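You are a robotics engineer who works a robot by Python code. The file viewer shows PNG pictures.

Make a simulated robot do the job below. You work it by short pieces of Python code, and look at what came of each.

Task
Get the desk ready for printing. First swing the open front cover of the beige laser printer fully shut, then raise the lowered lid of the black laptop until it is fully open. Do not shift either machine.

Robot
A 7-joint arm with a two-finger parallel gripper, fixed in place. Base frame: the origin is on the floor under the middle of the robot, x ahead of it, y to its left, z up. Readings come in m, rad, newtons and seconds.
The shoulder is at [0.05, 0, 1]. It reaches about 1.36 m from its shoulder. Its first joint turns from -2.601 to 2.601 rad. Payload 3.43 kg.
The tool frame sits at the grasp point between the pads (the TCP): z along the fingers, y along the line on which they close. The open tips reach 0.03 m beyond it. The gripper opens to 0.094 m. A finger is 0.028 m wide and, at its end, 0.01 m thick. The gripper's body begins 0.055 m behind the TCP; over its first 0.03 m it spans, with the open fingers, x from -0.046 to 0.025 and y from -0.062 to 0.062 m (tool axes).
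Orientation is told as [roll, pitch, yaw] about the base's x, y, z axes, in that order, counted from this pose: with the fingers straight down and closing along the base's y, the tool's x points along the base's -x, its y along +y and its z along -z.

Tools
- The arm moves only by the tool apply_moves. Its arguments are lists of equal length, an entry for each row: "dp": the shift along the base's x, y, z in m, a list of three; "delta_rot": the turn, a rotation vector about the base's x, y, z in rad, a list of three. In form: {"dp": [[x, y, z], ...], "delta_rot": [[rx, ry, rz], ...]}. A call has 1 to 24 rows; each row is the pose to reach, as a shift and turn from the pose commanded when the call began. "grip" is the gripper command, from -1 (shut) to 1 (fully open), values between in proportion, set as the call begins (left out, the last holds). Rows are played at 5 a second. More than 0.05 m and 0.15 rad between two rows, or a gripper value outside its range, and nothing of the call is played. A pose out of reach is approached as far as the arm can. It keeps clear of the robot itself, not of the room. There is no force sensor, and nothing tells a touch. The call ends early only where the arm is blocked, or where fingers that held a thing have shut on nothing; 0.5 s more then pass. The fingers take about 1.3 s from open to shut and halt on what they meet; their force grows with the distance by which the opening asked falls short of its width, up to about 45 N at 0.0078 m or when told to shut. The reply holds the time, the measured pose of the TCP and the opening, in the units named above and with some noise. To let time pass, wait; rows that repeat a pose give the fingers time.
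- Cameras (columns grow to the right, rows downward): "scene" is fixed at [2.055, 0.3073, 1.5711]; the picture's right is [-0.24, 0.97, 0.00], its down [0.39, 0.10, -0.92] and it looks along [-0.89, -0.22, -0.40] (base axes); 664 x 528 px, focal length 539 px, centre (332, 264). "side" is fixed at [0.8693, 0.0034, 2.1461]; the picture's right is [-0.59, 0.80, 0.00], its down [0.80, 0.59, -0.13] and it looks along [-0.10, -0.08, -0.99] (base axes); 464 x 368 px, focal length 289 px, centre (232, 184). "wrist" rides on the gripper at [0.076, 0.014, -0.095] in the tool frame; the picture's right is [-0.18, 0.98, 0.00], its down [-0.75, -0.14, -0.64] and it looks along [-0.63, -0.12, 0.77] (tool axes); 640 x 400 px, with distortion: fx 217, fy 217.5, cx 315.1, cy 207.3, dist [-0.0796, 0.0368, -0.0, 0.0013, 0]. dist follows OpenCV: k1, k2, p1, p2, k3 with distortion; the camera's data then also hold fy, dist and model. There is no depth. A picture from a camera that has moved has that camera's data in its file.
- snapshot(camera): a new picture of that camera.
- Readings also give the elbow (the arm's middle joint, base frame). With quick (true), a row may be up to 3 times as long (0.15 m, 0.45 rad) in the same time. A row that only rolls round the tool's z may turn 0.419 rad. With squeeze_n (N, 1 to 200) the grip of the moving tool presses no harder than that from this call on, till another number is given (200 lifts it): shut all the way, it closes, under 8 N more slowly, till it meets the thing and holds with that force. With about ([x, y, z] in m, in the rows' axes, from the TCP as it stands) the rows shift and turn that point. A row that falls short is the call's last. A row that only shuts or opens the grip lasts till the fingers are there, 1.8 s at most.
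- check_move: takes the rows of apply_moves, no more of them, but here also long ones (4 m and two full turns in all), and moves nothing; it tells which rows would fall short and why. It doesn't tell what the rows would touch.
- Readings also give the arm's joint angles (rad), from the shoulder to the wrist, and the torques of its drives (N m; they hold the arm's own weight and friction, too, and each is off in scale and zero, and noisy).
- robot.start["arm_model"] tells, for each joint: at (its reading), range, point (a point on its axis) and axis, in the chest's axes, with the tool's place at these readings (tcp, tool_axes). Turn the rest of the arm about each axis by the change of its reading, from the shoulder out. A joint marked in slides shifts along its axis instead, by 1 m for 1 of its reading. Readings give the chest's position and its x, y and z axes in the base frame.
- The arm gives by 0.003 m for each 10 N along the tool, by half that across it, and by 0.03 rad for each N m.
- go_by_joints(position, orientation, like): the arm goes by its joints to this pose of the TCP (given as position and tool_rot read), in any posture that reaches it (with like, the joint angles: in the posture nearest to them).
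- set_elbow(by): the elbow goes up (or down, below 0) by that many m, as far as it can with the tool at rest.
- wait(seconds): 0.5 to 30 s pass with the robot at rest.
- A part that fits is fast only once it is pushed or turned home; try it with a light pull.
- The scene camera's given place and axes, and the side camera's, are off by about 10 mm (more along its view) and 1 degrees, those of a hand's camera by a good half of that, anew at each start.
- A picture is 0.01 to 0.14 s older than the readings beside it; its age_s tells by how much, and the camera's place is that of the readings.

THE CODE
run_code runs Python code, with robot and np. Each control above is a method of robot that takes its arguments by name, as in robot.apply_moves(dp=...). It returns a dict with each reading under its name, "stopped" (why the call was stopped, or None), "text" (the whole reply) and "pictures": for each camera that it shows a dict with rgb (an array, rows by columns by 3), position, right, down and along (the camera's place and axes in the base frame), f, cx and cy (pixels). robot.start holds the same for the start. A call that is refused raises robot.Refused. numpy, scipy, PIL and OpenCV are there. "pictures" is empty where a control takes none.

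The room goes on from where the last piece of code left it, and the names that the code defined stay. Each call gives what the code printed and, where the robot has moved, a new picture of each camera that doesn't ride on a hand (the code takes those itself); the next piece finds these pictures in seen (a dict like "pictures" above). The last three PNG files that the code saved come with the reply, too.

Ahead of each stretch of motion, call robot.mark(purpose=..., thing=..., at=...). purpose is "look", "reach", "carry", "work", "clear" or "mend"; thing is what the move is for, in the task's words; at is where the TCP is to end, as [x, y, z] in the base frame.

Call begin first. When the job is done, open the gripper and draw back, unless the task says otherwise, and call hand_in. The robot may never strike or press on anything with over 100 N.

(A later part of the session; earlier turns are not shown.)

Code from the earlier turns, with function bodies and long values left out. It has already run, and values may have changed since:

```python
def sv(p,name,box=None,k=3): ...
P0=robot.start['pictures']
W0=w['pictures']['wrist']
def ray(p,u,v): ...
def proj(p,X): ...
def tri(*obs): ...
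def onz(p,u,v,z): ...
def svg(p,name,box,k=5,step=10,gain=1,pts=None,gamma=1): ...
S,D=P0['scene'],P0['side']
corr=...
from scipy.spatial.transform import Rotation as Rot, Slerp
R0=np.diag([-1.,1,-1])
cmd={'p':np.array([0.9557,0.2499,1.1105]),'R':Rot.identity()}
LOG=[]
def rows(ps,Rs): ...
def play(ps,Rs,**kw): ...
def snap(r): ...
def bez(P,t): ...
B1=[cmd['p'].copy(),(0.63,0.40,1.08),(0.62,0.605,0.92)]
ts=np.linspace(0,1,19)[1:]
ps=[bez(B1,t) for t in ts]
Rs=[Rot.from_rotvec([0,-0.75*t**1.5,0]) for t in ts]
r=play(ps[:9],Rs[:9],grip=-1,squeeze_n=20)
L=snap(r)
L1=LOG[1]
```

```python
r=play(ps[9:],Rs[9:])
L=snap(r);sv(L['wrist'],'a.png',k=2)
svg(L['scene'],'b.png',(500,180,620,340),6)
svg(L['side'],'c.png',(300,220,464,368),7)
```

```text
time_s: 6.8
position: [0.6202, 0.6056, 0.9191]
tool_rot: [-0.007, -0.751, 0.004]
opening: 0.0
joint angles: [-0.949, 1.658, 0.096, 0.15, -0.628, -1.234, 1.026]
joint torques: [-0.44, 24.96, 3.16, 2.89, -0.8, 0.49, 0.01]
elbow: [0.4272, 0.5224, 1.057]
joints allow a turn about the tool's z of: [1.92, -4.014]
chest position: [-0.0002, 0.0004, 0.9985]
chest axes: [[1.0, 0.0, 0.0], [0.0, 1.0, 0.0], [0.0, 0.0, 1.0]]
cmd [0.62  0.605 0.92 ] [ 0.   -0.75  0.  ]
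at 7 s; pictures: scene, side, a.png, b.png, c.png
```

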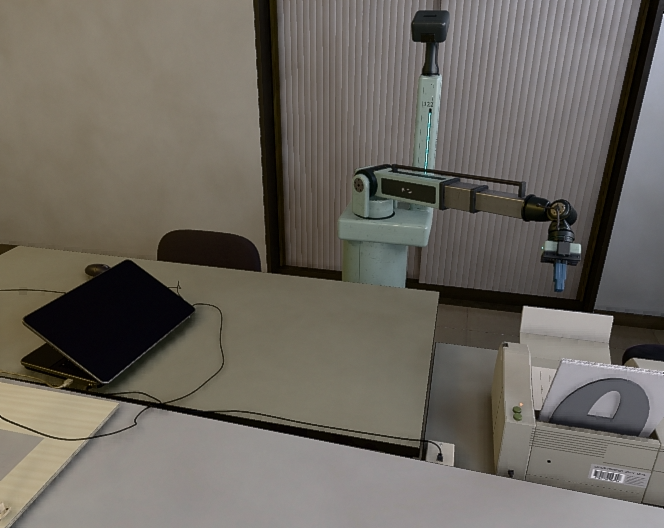

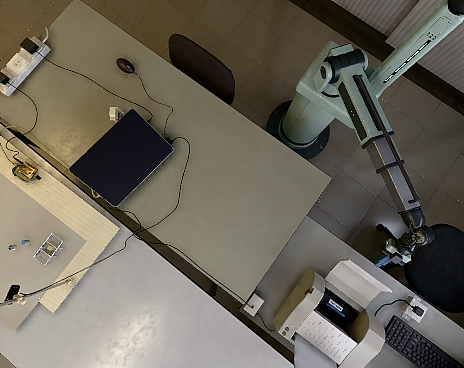

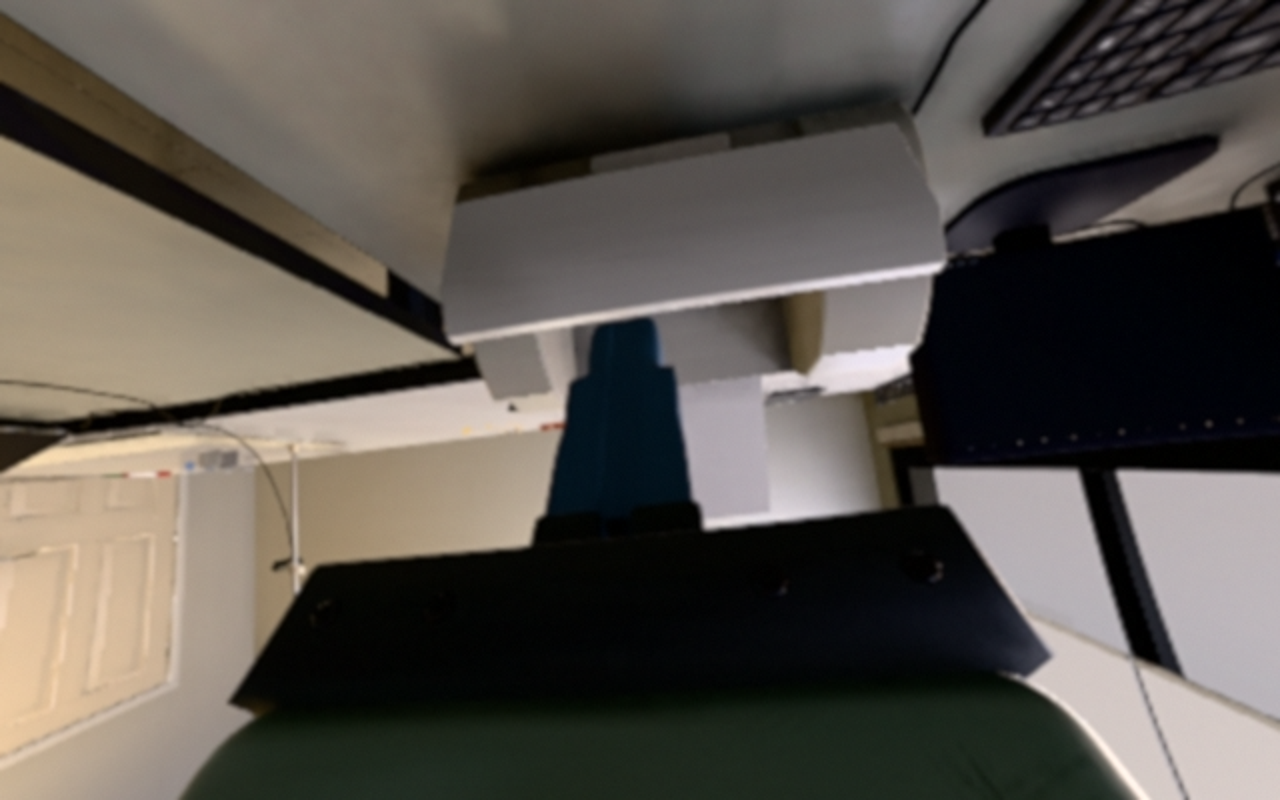

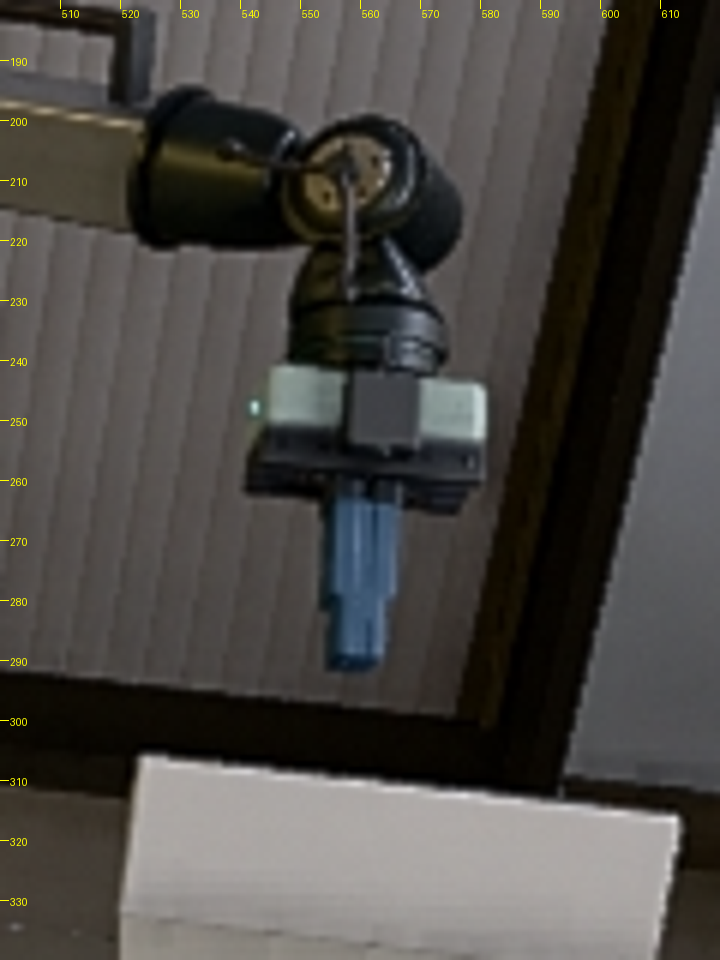

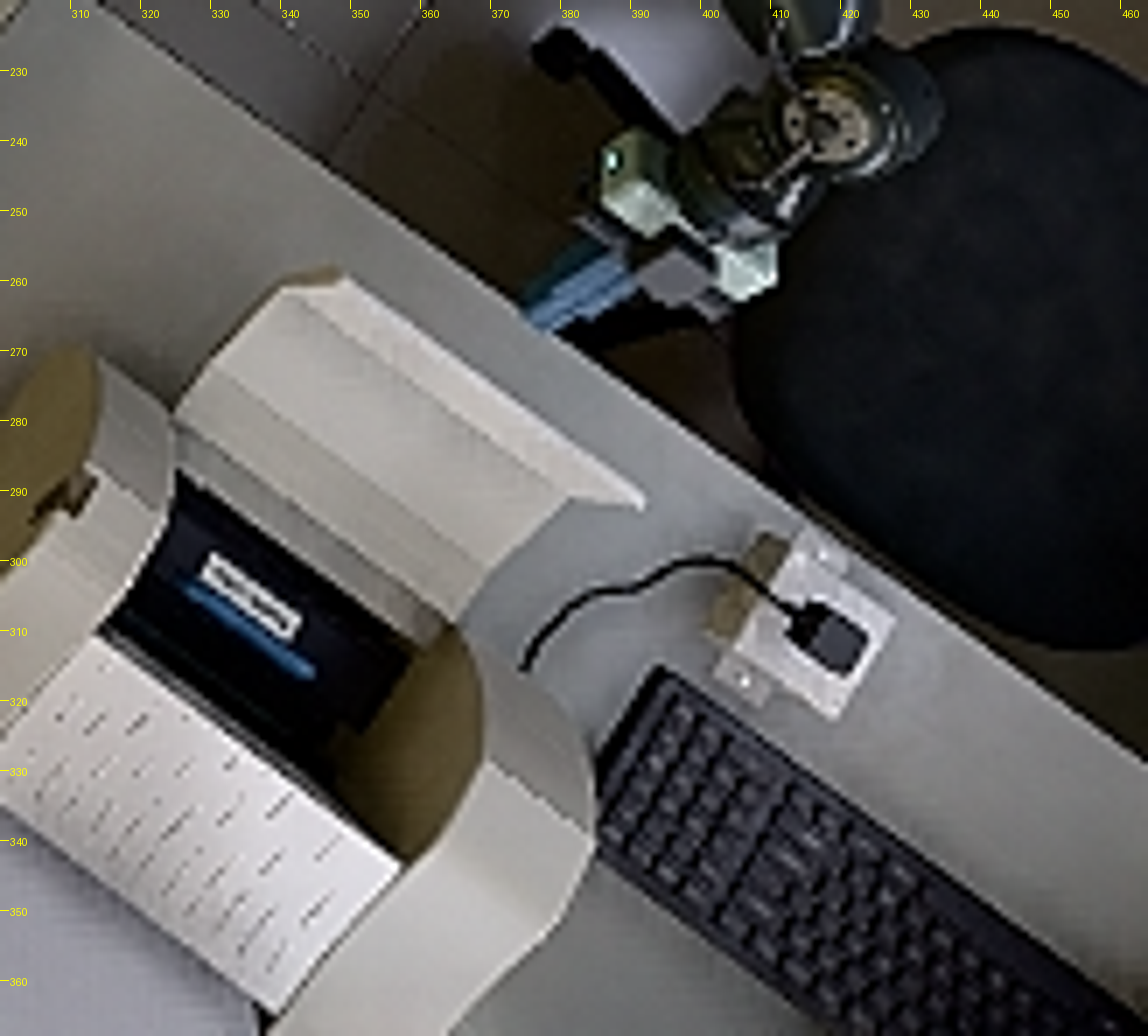

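```python
L2=LOG[2]
svg(L2['wrist'],'a.png',(200,30,500,220),4,gamma=.6)
svg(W0,'b.png',(320,0,640,270),4)
svg(S,'c.png',(400,275,520,480),6)
```

```text
at 7 s; pictures: a.png, b.png, c.png
```

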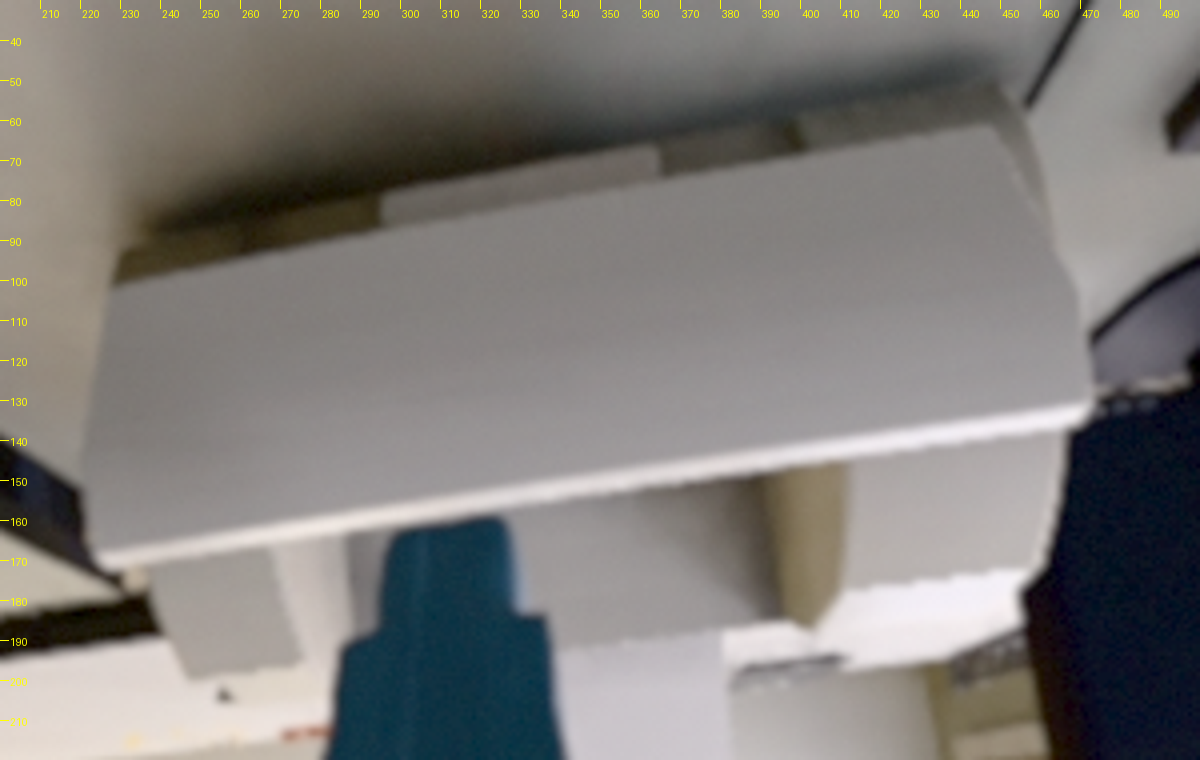

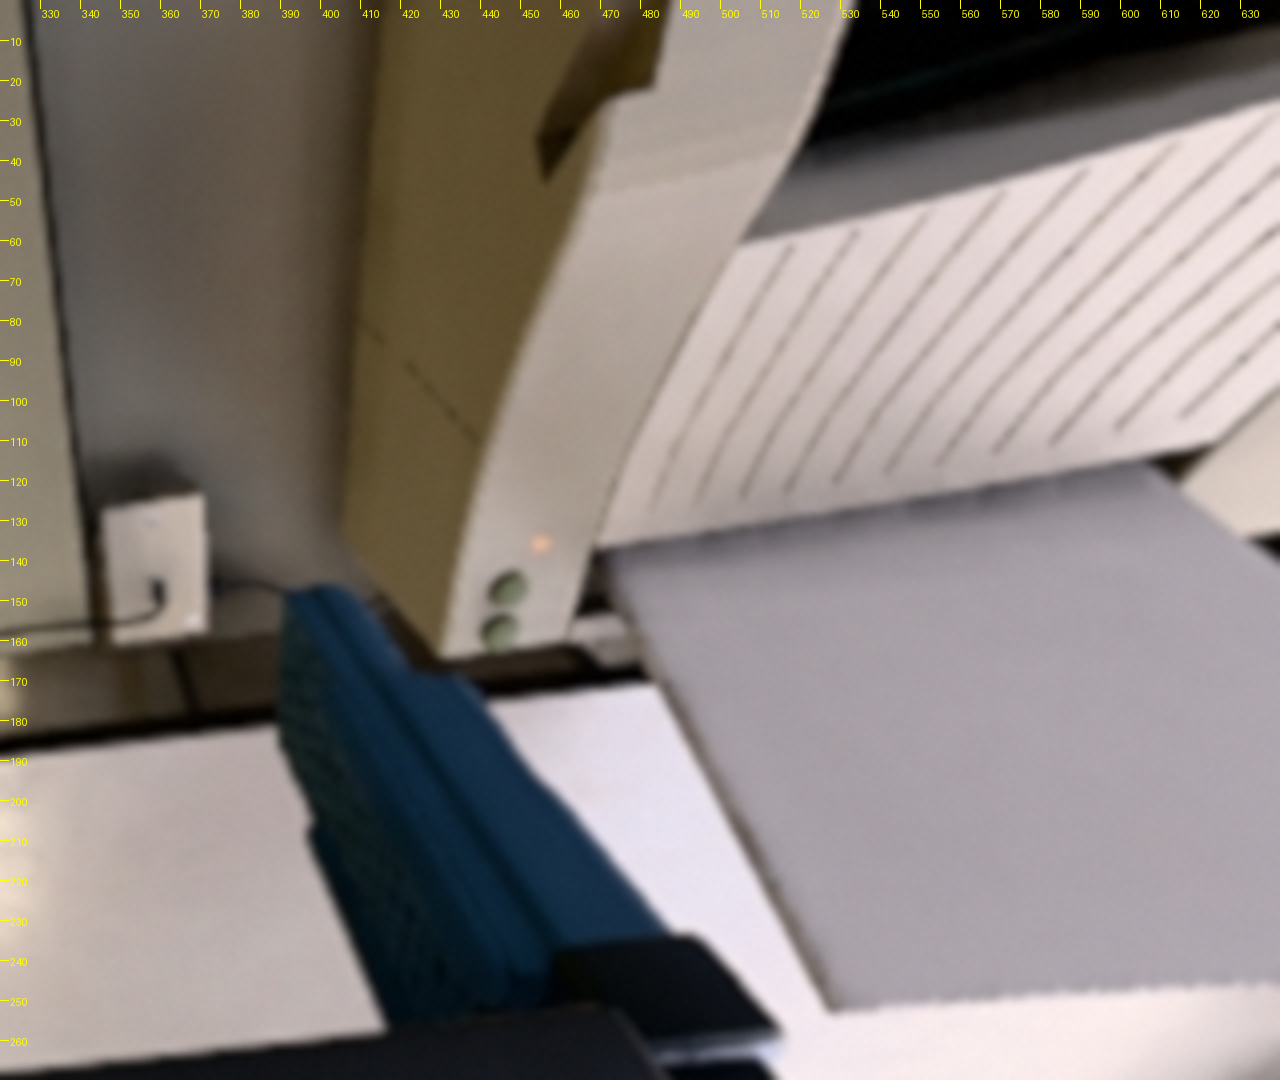

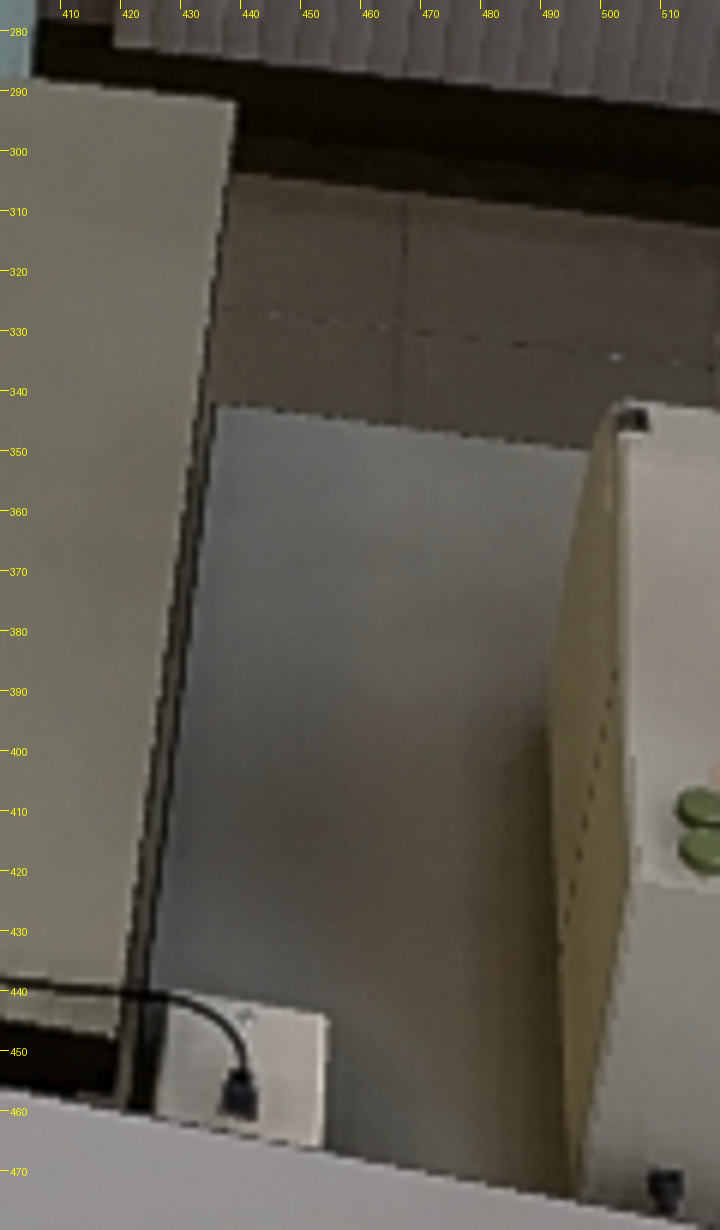

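```python
from scipy.optimize import least_squares
OBS={ # name: {cam:(u,v)}  cam: 'S','D', or wrist log index
'ct_or':{1:(408,20),2:(223.5,168),'S':(523.5,305.8),'D':(348.2,258.5)},
'ct_ir':{1:(407.5,30),2:(226,172)},
'ct_ol':{2:(473,130.5),'S':(613,315.7),'D':(392.4,291.5)},
'k_or':{1:(387,15),2:(227.5,102)},
'k_ir':{1:(388,24),'S':(520.2,331.5),'D':(340,261)},
'cr_i':{1:(537,137.5),'D':(369.3,328.7),2:(411,177)},
'cr_o':{1:(605,127),'D':(385,339.5),2:(460,171.5)},
'tp_l':{1:(503,172.5),'D':(357.3,343.7),2:(401,185.5)},
'tp_r':{'D':(313.7,310.7),0:(505,61),'S':(531.5,365.5)},
'label':{1:(432,115.7),'D':(335.8,305.3)},
'bx1':{'D':(254,293),0:(345.5,127),1:(294,182),'S':(428,440)},
'bx2':{'D':(264,301),0:(370.7,123),1:(314,179.5),'S':(454.7,444)},
'bx3':{'D':(253.5,316.5),0:(372,157.7),1:(318.5,197.5)},
'bx4':{'D':(243.5,309),0:(348,161),1:(299.5,200.5)},
'btn1':{'S':(517,409.5),'D':(287,329),0:(447,146.5)},
'btn2':{'S':(517.6,416.7),'D':(284,333.3),0:(445,158)},
'led':{'S':(521.2,404.3),'D':(292,326.4),0:(455.2,136)},
'bc':{'S':(505,422),'D':(278,331.7),0:(430,164.5),1:(352,222)},
'paper_r':{'S':(562,358.5),0:(528,253)},
'ltn':{'S':(127.5,258.5),'D':(132.2,107.8)},
'ltf':{'S':(21,319.5),'D':(67.7,169.5)},
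'lhn':{'S':(196,309),'D':(174.2,149.7)},
'lhf':{'S':(105,384.5),'D':(115.7,208),0:(73,207.5),1:(85,241)},
'desk_nl':{'S':(439.3,291.7),'D':(331.5,178)},
'mouse':{'S':(97.5,270),'D':(125.5,65.5)},
'hinge_l':{1:(519,69),'D':(365,309)},
'hinge_r':{1:(377,94.5),'D':(324.7,279.3)},
'k2_l':{1:(539,37),'D':(368.8,301.5)},
'k2_r':{1:(378.5,71),'D':(329.5,272)},
}
def toolpose(i):
    r=LOG[i]['r'];return np.array(r['position']),Rot.from_euler('xyz',r['tool_rot']).as_matrix()@R0
TOBS=[(0,'S',(0,-.0522,.03),(398.3,262)),(0,'S',(0,.0522,.03),(447,266.8)),
(1,'S',(0,-.030,.03),(480.5,253.3)),(1,'S',(0,.030,.03),(505.2,255.3)),(2,'S',(0,0,.03),(558.8,290.5)),(2,'D',(0,0,.03),(375.3,266.2)),(1,'D',(0,-.030,.03),(331.5,251.5))]
LEDOBS=[(0,'D',(262.6,282.4)),(1,'D',(344.5,242.7)),(2,'D',(387.4,242.8)),(1,'S',(478.4,206.4)),(2,'S',(542.4,247.7))]
def adj(p,x,local=False):
    q=dict(p);M=np.array([p['right'],p['down'],p['along']]).T
    q['position']=np.array(p['position'])+M@x[:3]
    M2=M@Rot.from_rotvec(x[3:]).as_matrix()
    q['right'],q['down'],q['along']=M2.T
    return q
def getcam(c,x):
    if c=='S':return adj(S,x[:6])
    if c=='D':return adj(D,x[6:12])
    return adj(LOG[c]['wrist'],x[12:18])
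def BA(verbose=True):
    global CX,PT
    names=list(OBS)
    X0=[tri(*[(getcam(c,np.zeros(18)),*uv) for c,uv in OBS[n].items()])[0] for n in names]
    x0=np.r_[np.zeros(18),[0,-.055,-.09],np.ravel(X0)]
    def res(x,det=False):
        C={c:getcam(c,x) for c in ['S','D']+list(range(len(LOG)))}
        out=[];dd=[]
        for j,n in enumerate(names):
            for c,uv in OBS[n].items():
                e=proj(C[c],x[21+3*j:24+3*j])-uv;dd.append((n,c,e.round(1)));out+=list(e/(0.6 if c in('S','D') else 1.0))
        for i,c,t,uv in TOBS:
            p,R=toolpose(i);e=proj(C[c],p+R@np.array(t))-uv;dd.append(('tip',i,c,e.round(1)));out+=list(e/0.8)
        for i,c,uv in LEDOBS:
            p,R=toolpose(i);e=proj(C[c],p+R@x[18:21])-uv;dd.append(('LED',i,c,e.round(1)));out+=list(e/0.6)
        sg=np.array([.01,.01,.015,.015,.015,.015]*2+[.006,.006,.008,.01,.01,.01])
        out+=list(x[:18]/sg)
        return dd if det else np.array(out)
    s=least_squares(res,x0,loss='soft_l1')
    CX=s.x[:18];PT={n:s.x[21+3*j:24+3*j] for j,n in enumerate(names)}
    print(CX.reshape(3,6).round(4),s.x[18:21].round(4),s.cost)
    if verbose:
        for n in names:print(n,PT[n].round(4))
    for d in res(s.x,True):
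        if np.abs(d[-1]).max()>1.2:print(d)
BA()
```

```text
[[ 0.0011 -0.0129  0.0102 -0.0223  0.0082  0.0018]
 [ 0.0071 -0.0008 -0.006   0.0097  0.0051 -0.    ]
 [-0.003  -0.0018 -0.0004  0.0038  0.0057 -0.0131]] [ 0.0029 -0.0491 -0.09  ] 24.215539618121788
ct_or [0.6829 0.5125 0.8624]
ct_ir [0.6896 0.5119 0.8647]
ct_ol [0.6837 0.7372 0.8621]
k_or [0.6962 0.5123 0.7846]
k_ir [0.7029 0.5127 0.7928]
cr_i [0.8702 0.7432 0.854 ]
cr_o [0.8685 0.8219 0.8559]
tp_l [0.9514 0.7394 0.8497]
tp_r [0.9489 0.5135 0.8532]
label [0.8763 0.6233 0.7476]
bx1 [1.065  0.2999 0.6908]
bx2 [1.0651 0.3597 0.6923]
bx3 [1.1534 0.3598 0.6934]
bx4 [1.1529 0.299  0.6953]
btn1 [1.081  0.4754 0.8269]
btn2 [1.1042 0.475  0.8272]
led [1.0613 0.4855 0.827 ]
bc [1.1173 0.4507 0.8196]
paper_r [1.163  0.5196 1.0175]
ltn [ 0.7092 -0.6636  0.8882]
ltf [ 1.1003 -0.7102  0.89  ]
lhn [ 0.7388 -0.4324  0.756 ]
lhf [ 1.131  -0.4802  0.7564]
desk_nl [0.3805 0.2836 0.7206]
mouse [ 0.5333 -0.9216  0.737 ]
hinge_l [0.8107 0.7372 0.7555]
hinge_r [0.8099 0.5124 0.7575]
k2_l [0.7705 0.7354 0.7572]
k2_r [0.7696 0.5114 0.7619]
('tp_l', 2, array([-4.2, -0.3]))
('bc', 0, array([-1.4, -0.7]))
('lhf', 1, array([ 1.4, -0.7]))
at 7 s; pictures: none, as the robot has not moved
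```

```python
H=np.array([0.811,0.625,0.753])
def cover_pose(a,gap=0.):
    # a: cover angle from shut (deg); returns TCP and rotation
    th=np.radians(14+ (50-14)*a/104.)
    ar=np.radians(a)
    t=np.array([np.cos(ar),0,np.sin(ar)]);n=np.array([-np.sin(ar),0,np.cos(ar)])
    z=np.array([np.sin(th),0,-np.cos(th)])
    off=0.011*np.sqrt(np.sin(ar-th)**2+0.01)
    tip=H+t*0.108+n*(0.106+off+gap)
    return tip-0.03*z,Rot.from_rotvec([0,-th,0])
pc,Rc=cover_pose(104,0.004);print(pc)
B=[cmd['p'].copy(),(0.622,0.625,0.855),pc]
sl=Slerp([0,1],Rot.concatenate([cmd['R'],Rc]))
ps=[bez(B,t) for t in (.2,.47,.75,1)];Rs=[sl(t) for t in (.2,.47,.75,1)]
for a in (102,97,91,84,77,70,63,56,49,42,35,28,22,17):
    p,R=cover_pose(a);ps.append(p);Rs.append(R)
print(np.round(ps,3),cover_pose(0)[0])
c=robot.check_move(**rows(ps,Rs))['text'];print(c)
if 'every row' in c:
    robot.mark(purpose='work',thing='front cover of the beige laser printer',at=cover_pose(0)[0].tolist())
    r=play(ps,Rs)
    L=snap(r);sv(L['wrist'],'a.png',k=2)
    svg(L['scene'],'b.png',(480,220,664,430),5)
    svg(L['side'],'c.png',(260,220,430,368),6)
```

```text
[0.64645801 0.625      0.84829487]
[[0.622 0.612 0.896]
 [0.627 0.619 0.872]
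 [0.636 0.624 0.855]
 [0.646 0.625 0.848]
 [0.653 0.625 0.854]
 [0.662 0.625 0.866]
 [0.674 0.625 0.88 ]
 [0.689 0.625 0.894]
 [0.706 0.625 0.906]
 [0.724 0.625 0.916]
 [0.743 0.625 0.924]
 [0.763 0.625 0.929]
 [0.784 0.625 0.932]
 [0.804 0.625 0.932]
 [0.824 0.625 0.93 ]
 [0.844 0.625 0.926]
 [0.86  0.625 0.921]
 [0.873 0.625 0.915]] [0.91174234 0.625      0.8909884 ]
every row is in reach
time_s: 10.9
position: [0.8734, 0.6242, 0.9149]
tool_rot: [0.001, -0.35, 0.0]
opening: 0.0
joint angles: [-0.691, 1.676, 0.218, 0.267, -0.223, -1.407, 0.698]
joint torques: [-1.12, 31.13, 3.07, 2.92, -0.4, 0.21, 0.12]
elbow: [0.7264, 0.56, 1.0935]
joints allow a turn about the tool's z of: [2.269, -3.665]
chest position: [-0.0002, 0.0004, 0.9985]
chest axes: [[1.0, 0.0, 0.0], [0.0, 1.0, 0.0], [0.0, 0.0, 1.0]]
cmd [0.8727 0.625  0.9153] [ 0.    -0.347  0.   ]
at 11 s; pictures: scene, side, a.png, b.png, c.png
```

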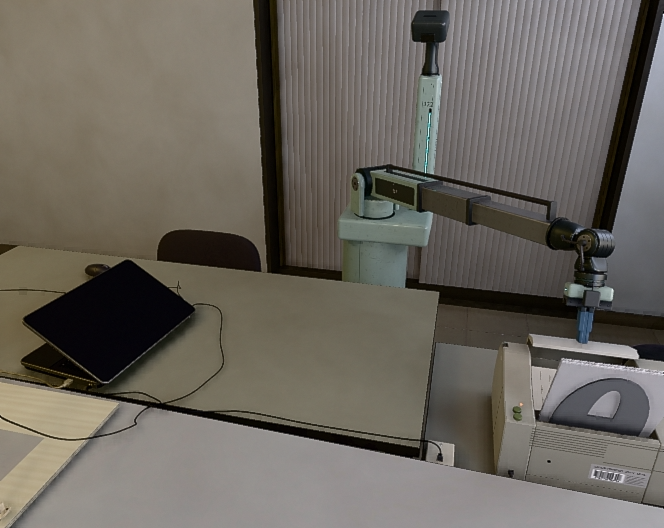

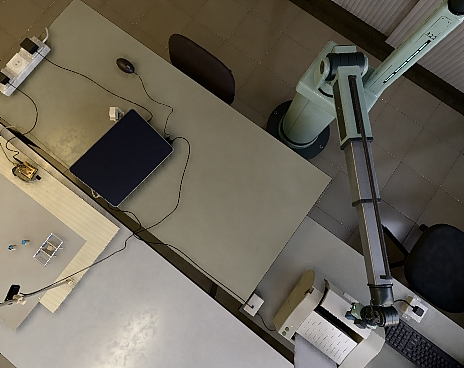

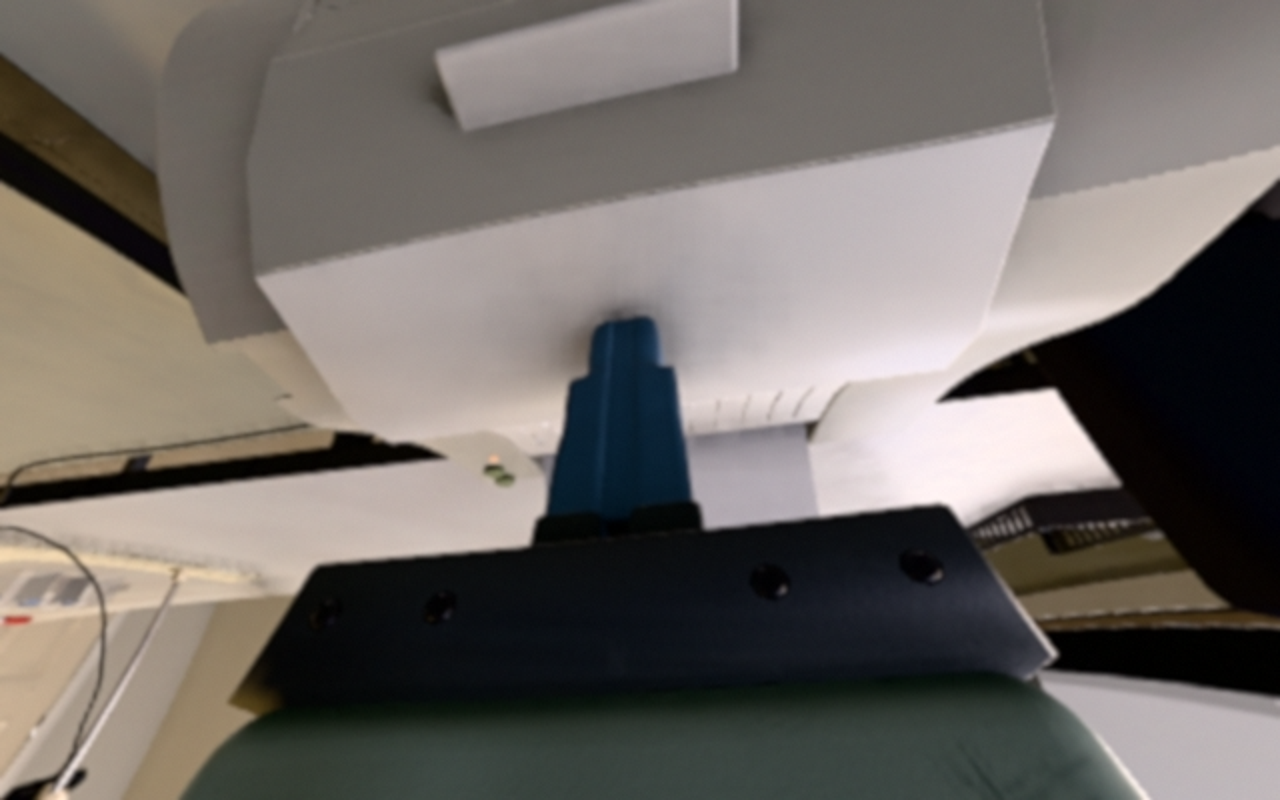

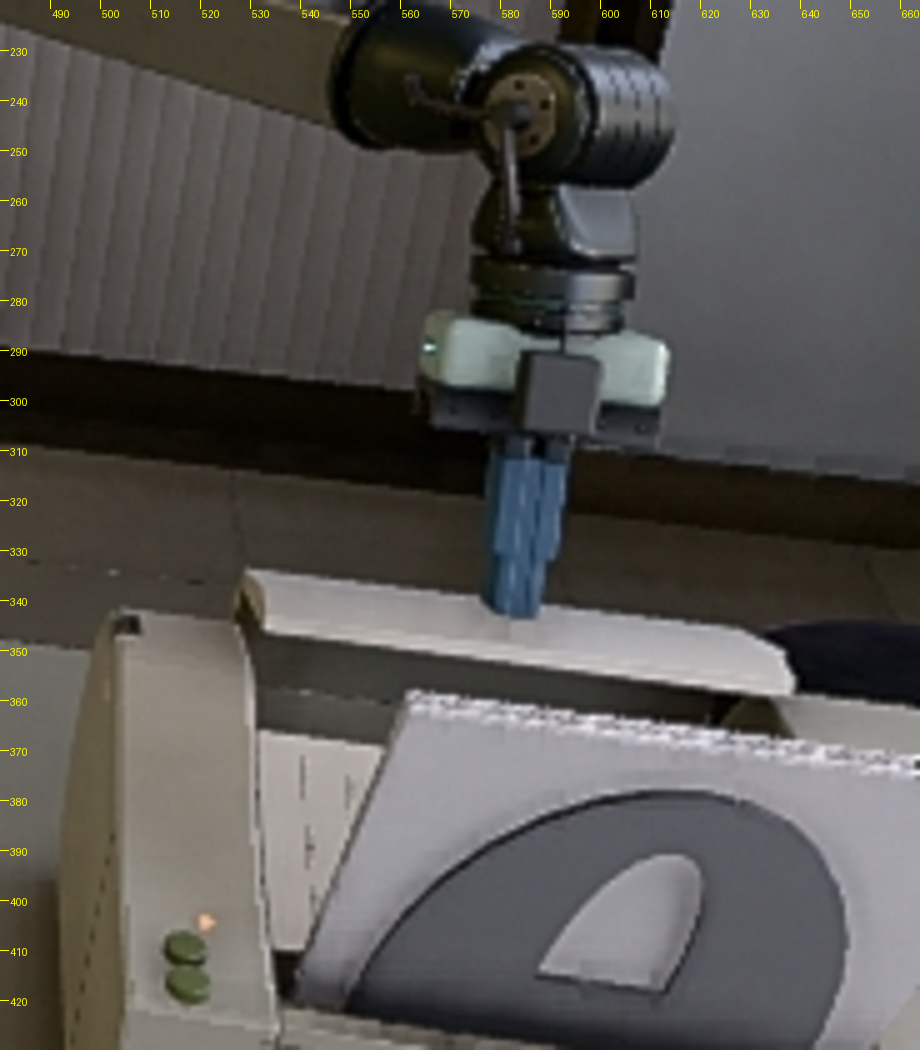

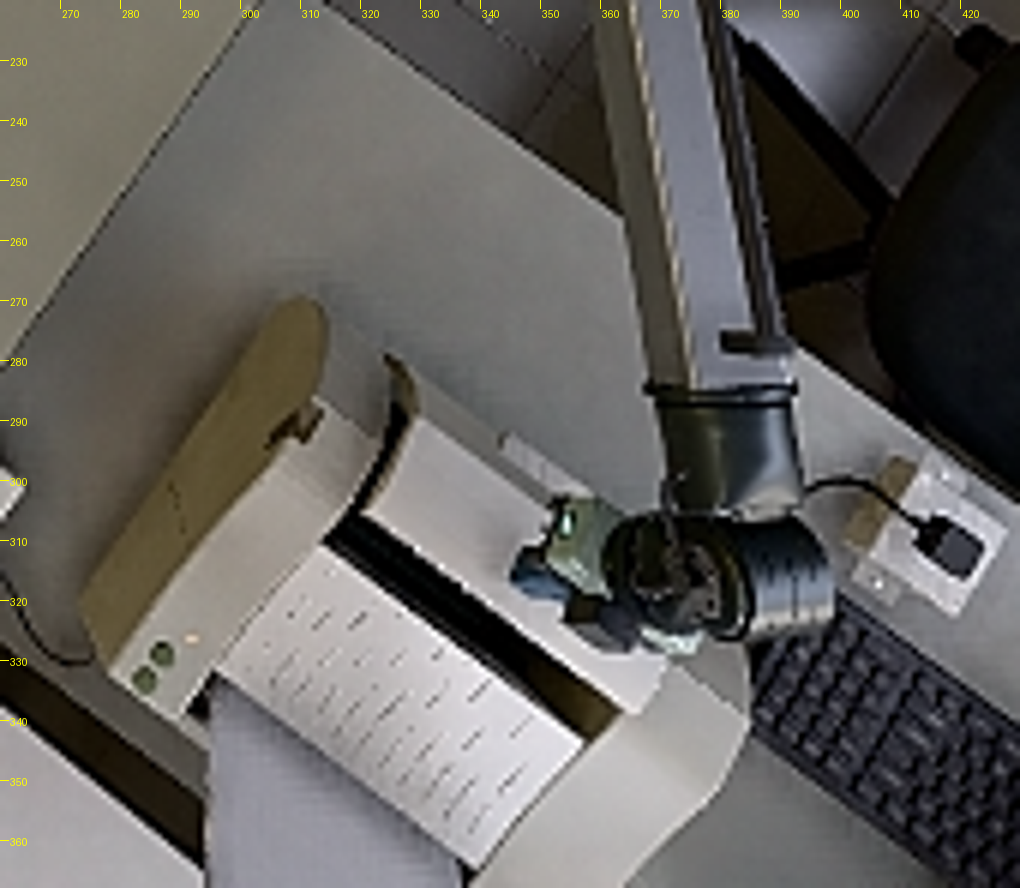

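```python
OBS['k_or3']={3:(128,138),'S':(529,333.7),'D':(329.8,289.5)}
OBS['ct_r3']={'S':(532.7,345.5),'D':(321,305.2),3:(178,215)}
OBS['ct_l3']={'S':(639,358),'D':(366,339.5)}
OBS['btn1'][3]=(246.5,234.5);OBS['btn2'][3]=(252.5,239.5)
LEDOBS+=[(3,'S',(566,289.5)),(3,'D',(354.5,306.7))]
BA(False)
for n in ('k_or','k_or3','cr_i','ct_or','ct_ir','ct_r3','ct_l3','tp_r','tp_l','hinge_r'):
    d=PT[n]-H;print(n,PT[n].round(4),np.hypot(d[0],d[2]).round(4),np.degrees(np.arctan2(d[2],d[0])).round(1))
def ony(p,u,v,y):
    o,d=ray(p,u,v);return (o+d*(y-o[1])/d[1])
C=getcam(3,CX)
for uv,y in (((527,58),.737),((128,138),.512),((516,100),.743),((140,166),.508)):
    X=ony(C,*uv,y);d=X-H;print(X.round(4),np.hypot(d[0],d[2]).round(4),np.degrees(np.arctan2(d[2],d[0])).round(1))
```

```text
[[-0.0003 -0.0128  0.0108 -0.0222  0.0092  0.0024]
 [ 0.0103 -0.0011 -0.0061  0.0103  0.0035  0.0023]
 [-0.0019 -0.0028 -0.0001  0.0041  0.0028 -0.0124]] [ 0.0045 -0.0486 -0.0904] 42.4067900328432
('tp_l', 2, array([-4.3, -0.3]))
('bc', 0, array([-1.4, -0.8]))
('lhf', 1, array([ 1.5, -0.7]))
('ct_r3', 'S', array([-1.3, -2.5]))
('ct_r3', 3, array([10.6, -0.1]))
k_or [0.6962 0.513  0.7836] 0.1188 165.1
k_or3 [0.8378 0.5141 0.8689] 0.119 77.0
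cr_i [0.8705 0.7431 0.853 ] 0.1164 59.2
ct_or [0.6828 0.5131 0.8616] 0.168 139.7
ct_ir [0.6896 0.5126 0.8637] 0.1643 137.6
ct_r3 [0.9072 0.5104 0.8858] 0.164 54.1
ct_l3 [0.9134 0.7376 0.8854] 0.1674 52.3
tp_r [0.9488 0.5131 0.8529] 0.1702 35.9
tp_l [0.9516 0.739  0.8487] 0.1701 34.2
hinge_r [0.8097 0.5125 0.7567] 0.0039 109.4
[0.8366 0.737  0.8684] 0.1183 77.5
[0.839 0.512 0.867] 0.1174 76.2
[0.8569 0.743  0.8724] 0.1279 69.0
[0.8555 0.508  0.8751] 0.13 70.0
at 11 s; pictures: none, as the robot has not moved
```

```python
del OBS['ct_r3'][3]; del OBS['tp_l'][2]
ps=[];Rs=[]
for a in (13,8,4,1,-0.7):
    p,R=cover_pose(a);ps.append(p);Rs.append(R)
r=play(ps,Rs)
L=snap(r);sv(L['wrist'],'a.png',k=2)
svg(L['scene'],'b.png',(480,280,664,430),6)
svg(L['side'],'c.png',(260,250,410,368),7)
```

```text
time_s: 12.3
position: [0.9095, 0.6244, 0.8935]
tool_rot: [-0.001, -0.235, 0.002]
opening: 0.0
joint angles: [-0.654, 1.656, 0.241, 0.29, -0.141, -1.47, 0.653]
joint torques: [3.04, 25.08, 5.63, 5.96, -1.04, 0.73, 0.01]
elbow: [0.7868, 0.5626, 1.0791]
joints allow a turn about the tool's z of: [2.269, -3.665]
chest position: [-0.0006, 0.0003, 0.9985]
chest axes: [[1.0, 0.0, 0.0004], [0.0, 1.0, 0.0002], [-0.0004, -0.0002, 1.0]]
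cmd [0.9132 0.625  0.8898] [ 0.   -0.24  0.  ]
at 12 s; pictures: scene, side, a.png, b.png, c.png
```

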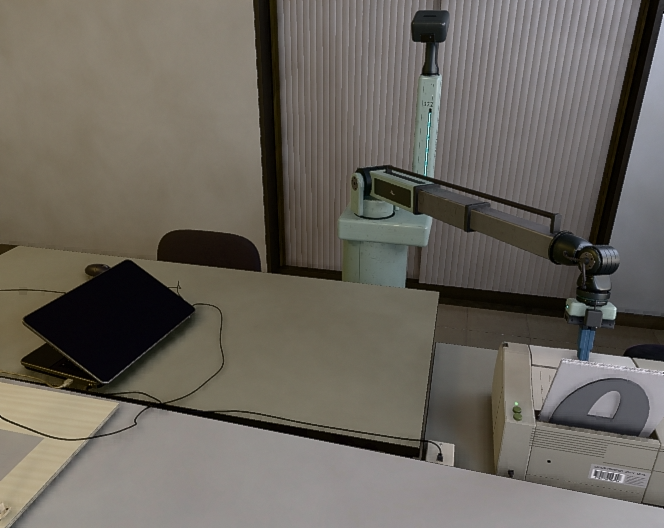

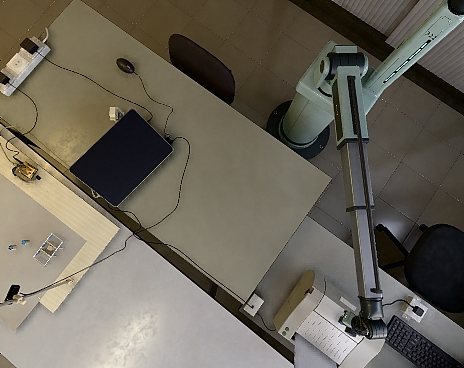

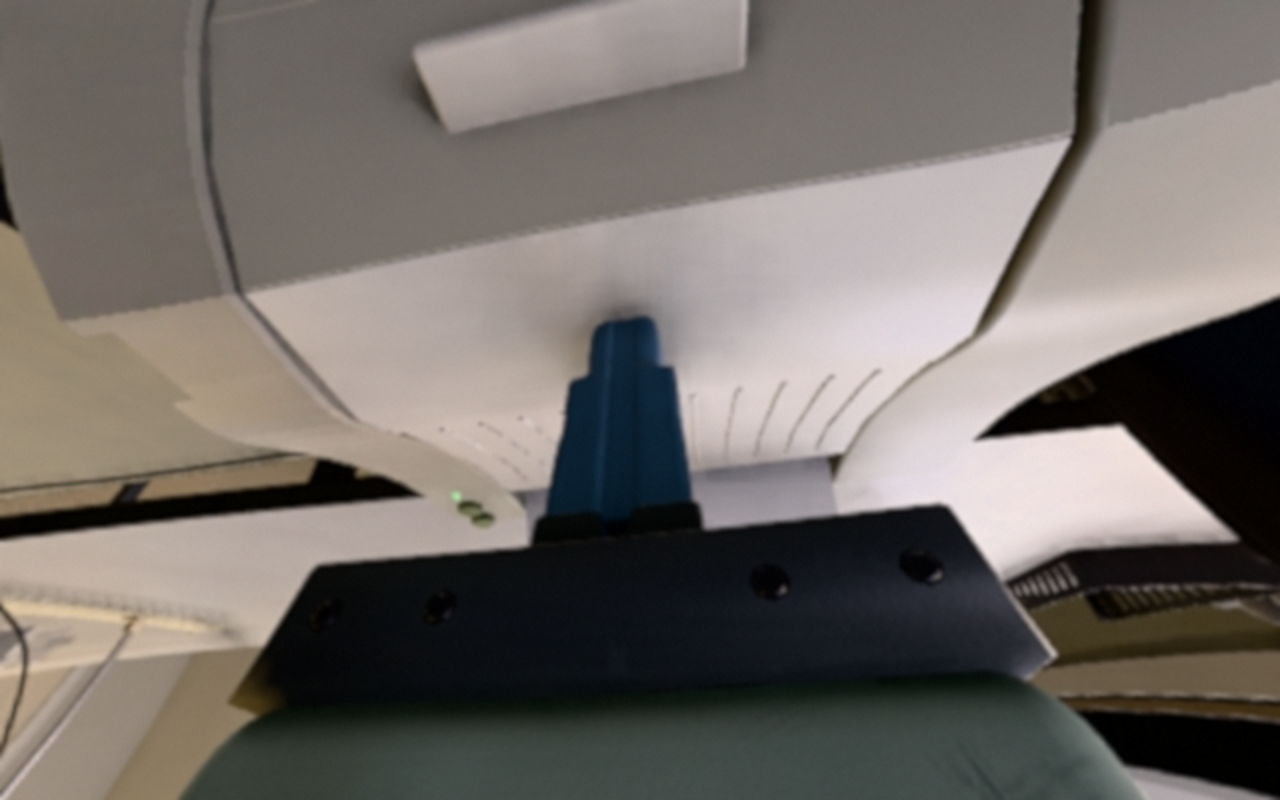

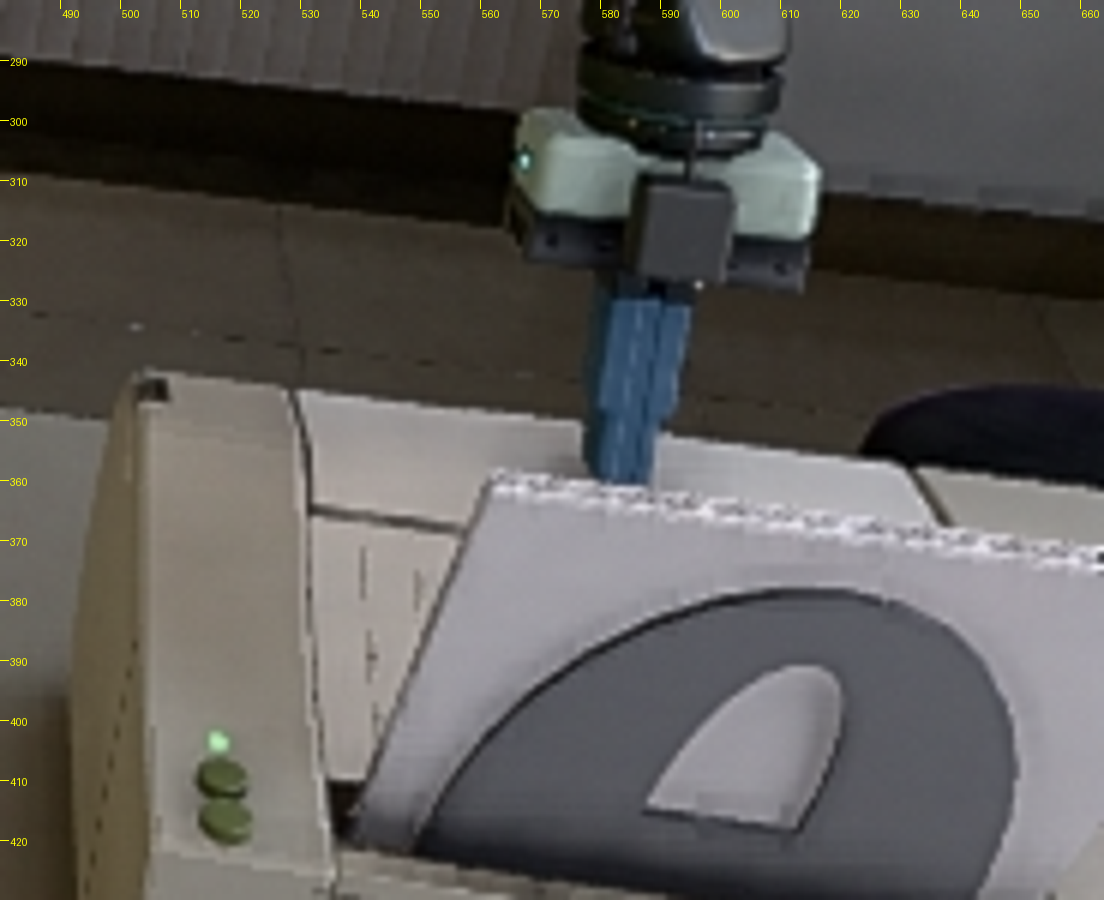

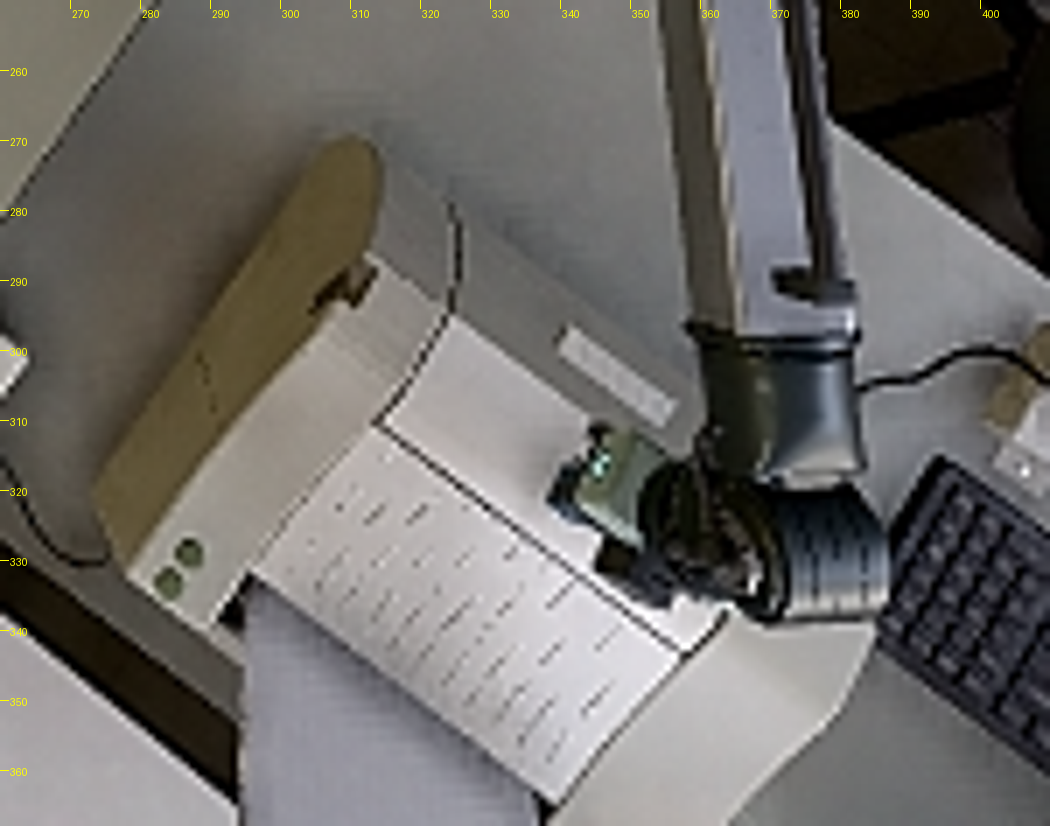

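```python
LEDOBS+=[(4,'S',(567.5,306.6)),(4,'D',(345.7,316))]
BA(False)
for n in ('ltn','ltf','lhn','lhf','desk_nl'):print(n,PT[n].round(4))
Sc,Dc=getcam('S',CX),getcam('D',CX)
print('chair',tri((Sc,165,232),(Dc,175,35)),tri((Sc,252,239),(Dc,232,73)))
print('base front far corner',onz(Sc,20,361.5,0.745),onz(Sc,97,384,0.745))
e=(PT['ltf']-PT['ltn']+PT['lhf']-PT['lhn']);e[2]=0;e/=np.linalg.norm(e)
f=np.array([e[1],-e[0],0]);Z=np.array([0,0,1.])
top=(PT['ltn']+PT['ltf'])/2;bot=(PT['lhn']+PT['lhf'])/2
d=top-bot;print(e,f,np.linalg.norm(d),np.degrees(np.arctan2(d[2],d@f)),d@e)
A0=np.degrees(np.arctan2(d[2],d@f))
def un(a):
    a=np.radians(a);return f*np.cos(a)+Z*np.sin(a),-f*np.sin(a)+Z*np.cos(a)
u,n=un(A0)
HL=bot+0.008*u-0.008*n   # first guess of hinge
RL=(top-HL)@u; NO=(top-HL)@n
print(HL,RL,NO)
def lid_pose(a,dr=0.,dn=0.,beta=65,de=-0.04):
    u,n=un(a);b=np.radians(beta)
    z=np.cos(b)*e-np.sin(b)*u;x=-(np.sin(b)*e+np.cos(b)*u);y=np.cross(z,x)
    return HL+de*e+(RL+dr)*u+(NO-0.004+dn)*n,Rot.from_matrix(np.array([x,y,z]).T@R0.T)
for a,dr in [(A0,.06),(A0,0),(50,0),(70,0),(90,0),(110,0),(135,0),(150,0)]:
    p,R=lid_pose(a,dr);M=R.as_matrix()@R0;w=p-0.2*M[:,2];s=np.array([.05,0,1]);dd=(w-s)/np.linalg.norm(w-s)
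    u,n=un(a);c=HL-0.197*e+RL*u
    print(round(a),p.round(3),w.round(3),np.linalg.norm(w-s).round(3),np.degrees(np.arccos(dd@M[:,2])).round(0),'corner-arm',np.linalg.norm(np.cross(c-s,dd)).round(3))
pp,Rp=lid_pose(A0,.06)
print((Rp*cmd['R'].inv()).as_rotvec())
pcl=np.array([0.89,0.57,0.99])
B2=[pcl,(0.86,0.35,1.10),(0.84,-0.80,1.14),pp]
tt=np.linspace(0,1,500);Q=np.array([bez(B2,t) for t in tt]);sl_=np.r_[0,np.cumsum(np.linalg.norm(np.diff(Q,axis=0),axis=1))];print(sl_[-1])
sl=Slerp([0,1],Rot.concatenate([cmd['R'],Rp]))
ss=np.linspace(0,1,12)
ps=[bez(B2,np.interp(s*sl_[-1],sl_,tt)) for s in ss];Rs=[sl(s) for s in ss]
for a in (A0,50,70,90,110,135,150):
    p,R=lid_pose(a);ps.append(p);Rs.append(R)
print(np.round(ps,3))
print(robot.check_move(**rows(ps,Rs))['text'])
```

```text
[[ 0.0002 -0.0131  0.0091 -0.0224  0.0086  0.0022]
 [ 0.0092 -0.0007 -0.0069  0.0098  0.0035  0.0017]
 [-0.0028 -0.0024 -0.0001  0.0012  0.0047 -0.0113]] [ 0.0032 -0.0486 -0.0899] 22.869202000900785
('bc', 0, array([-1.3, -0.7]))
('lhf', 1, array([ 1.6, -0.8]))
ltn [ 0.7082 -0.6647  0.888 ]
ltf [ 1.0997 -0.7118  0.8898]
lhn [ 0.7384 -0.4331  0.7558]
lhf [ 1.1309 -0.4814  0.7562]
desk_nl [0.3814 0.2838 0.7208]
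chair (array([ 0.2656, -0.7908,  0.7928]), [0.0047, 0.0047]) (array([ 0.2605, -0.4303,  0.7968]), [0.0023, 0.0023])
base front far corner [ 1.0853 -0.768   0.745 ] [ 1.1216 -0.5123  0.745 ]
[ 0.99268464 -0.12073609  0.        ] [-0.12073609 -0.99268464  0.        ] 0.2682436901631244 29.7091255440313 -0.0025461582105866074
[ 0.93329305 -0.46810252  0.75298926] 0.2602316058757747 0.007999999999999972
30 [ 0.86  -0.737  0.915] [ 0.757 -0.883  1.005] 1.132 105.0 corner-arm 0.156
30 [ 0.867 -0.686  0.885] [ 0.764 -0.832  0.975] 1.096 102.0 corner-arm 0.117
50 [ 0.874 -0.626  0.955] [ 0.776 -0.732  1.094] 1.035 95.0 corner-arm 0.137
70 [ 0.883 -0.548  0.999] [ 0.792 -0.599  1.169] 0.969 88.0 corner-arm 0.153
90 [ 0.894 -0.459  1.013] [ 0.81  -0.449  1.194] 0.904 79.0 corner-arm 0.166
110 [ 0.905 -0.371  0.996] [ 0.828 -0.299  1.166] 0.85 72.0 corner-arm 0.175
135 [ 0.916 -0.278  0.934] [ 0.848 -0.14   1.062] 0.812 66.0 corner-arm 0.18
150 [ 0.921 -0.238  0.88 ] [ 0.856 -0.072  0.97 ] 0.81 66.0 corner-arm 0.181
[ 1.03778142 -0.24123898 -0.212599  ]
1.3856109842037536
[[ 0.89   0.57   0.99 ]
 [ 0.879  0.45   1.027]
 [ 0.873  0.326  1.048]
 [ 0.867  0.201  1.063]
 [ 0.863  0.076  1.072]
 [ 0.859 -0.05   1.077]
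 [ 0.857 -0.176  1.078]
 [ 0.854 -0.302  1.075]
 [ 0.853 -0.427  1.065]
 [ 0.852 -0.552  1.046]
 [ 0.853 -0.672  1.009]
 [ 0.86  -0.737  0.915]
 [ 0.867 -0.686  0.885]
 [ 0.874 -0.626  0.955]
 [ 0.883 -0.548  0.999]
 [ 0.894 -0.459  1.013]
 [ 0.905 -0.371  0.996]
 [ 0.916 -0.278  0.934]
 [ 0.921 -0.238  0.88 ]]
every row is in reach
at 12 s; pictures: scene, side
```

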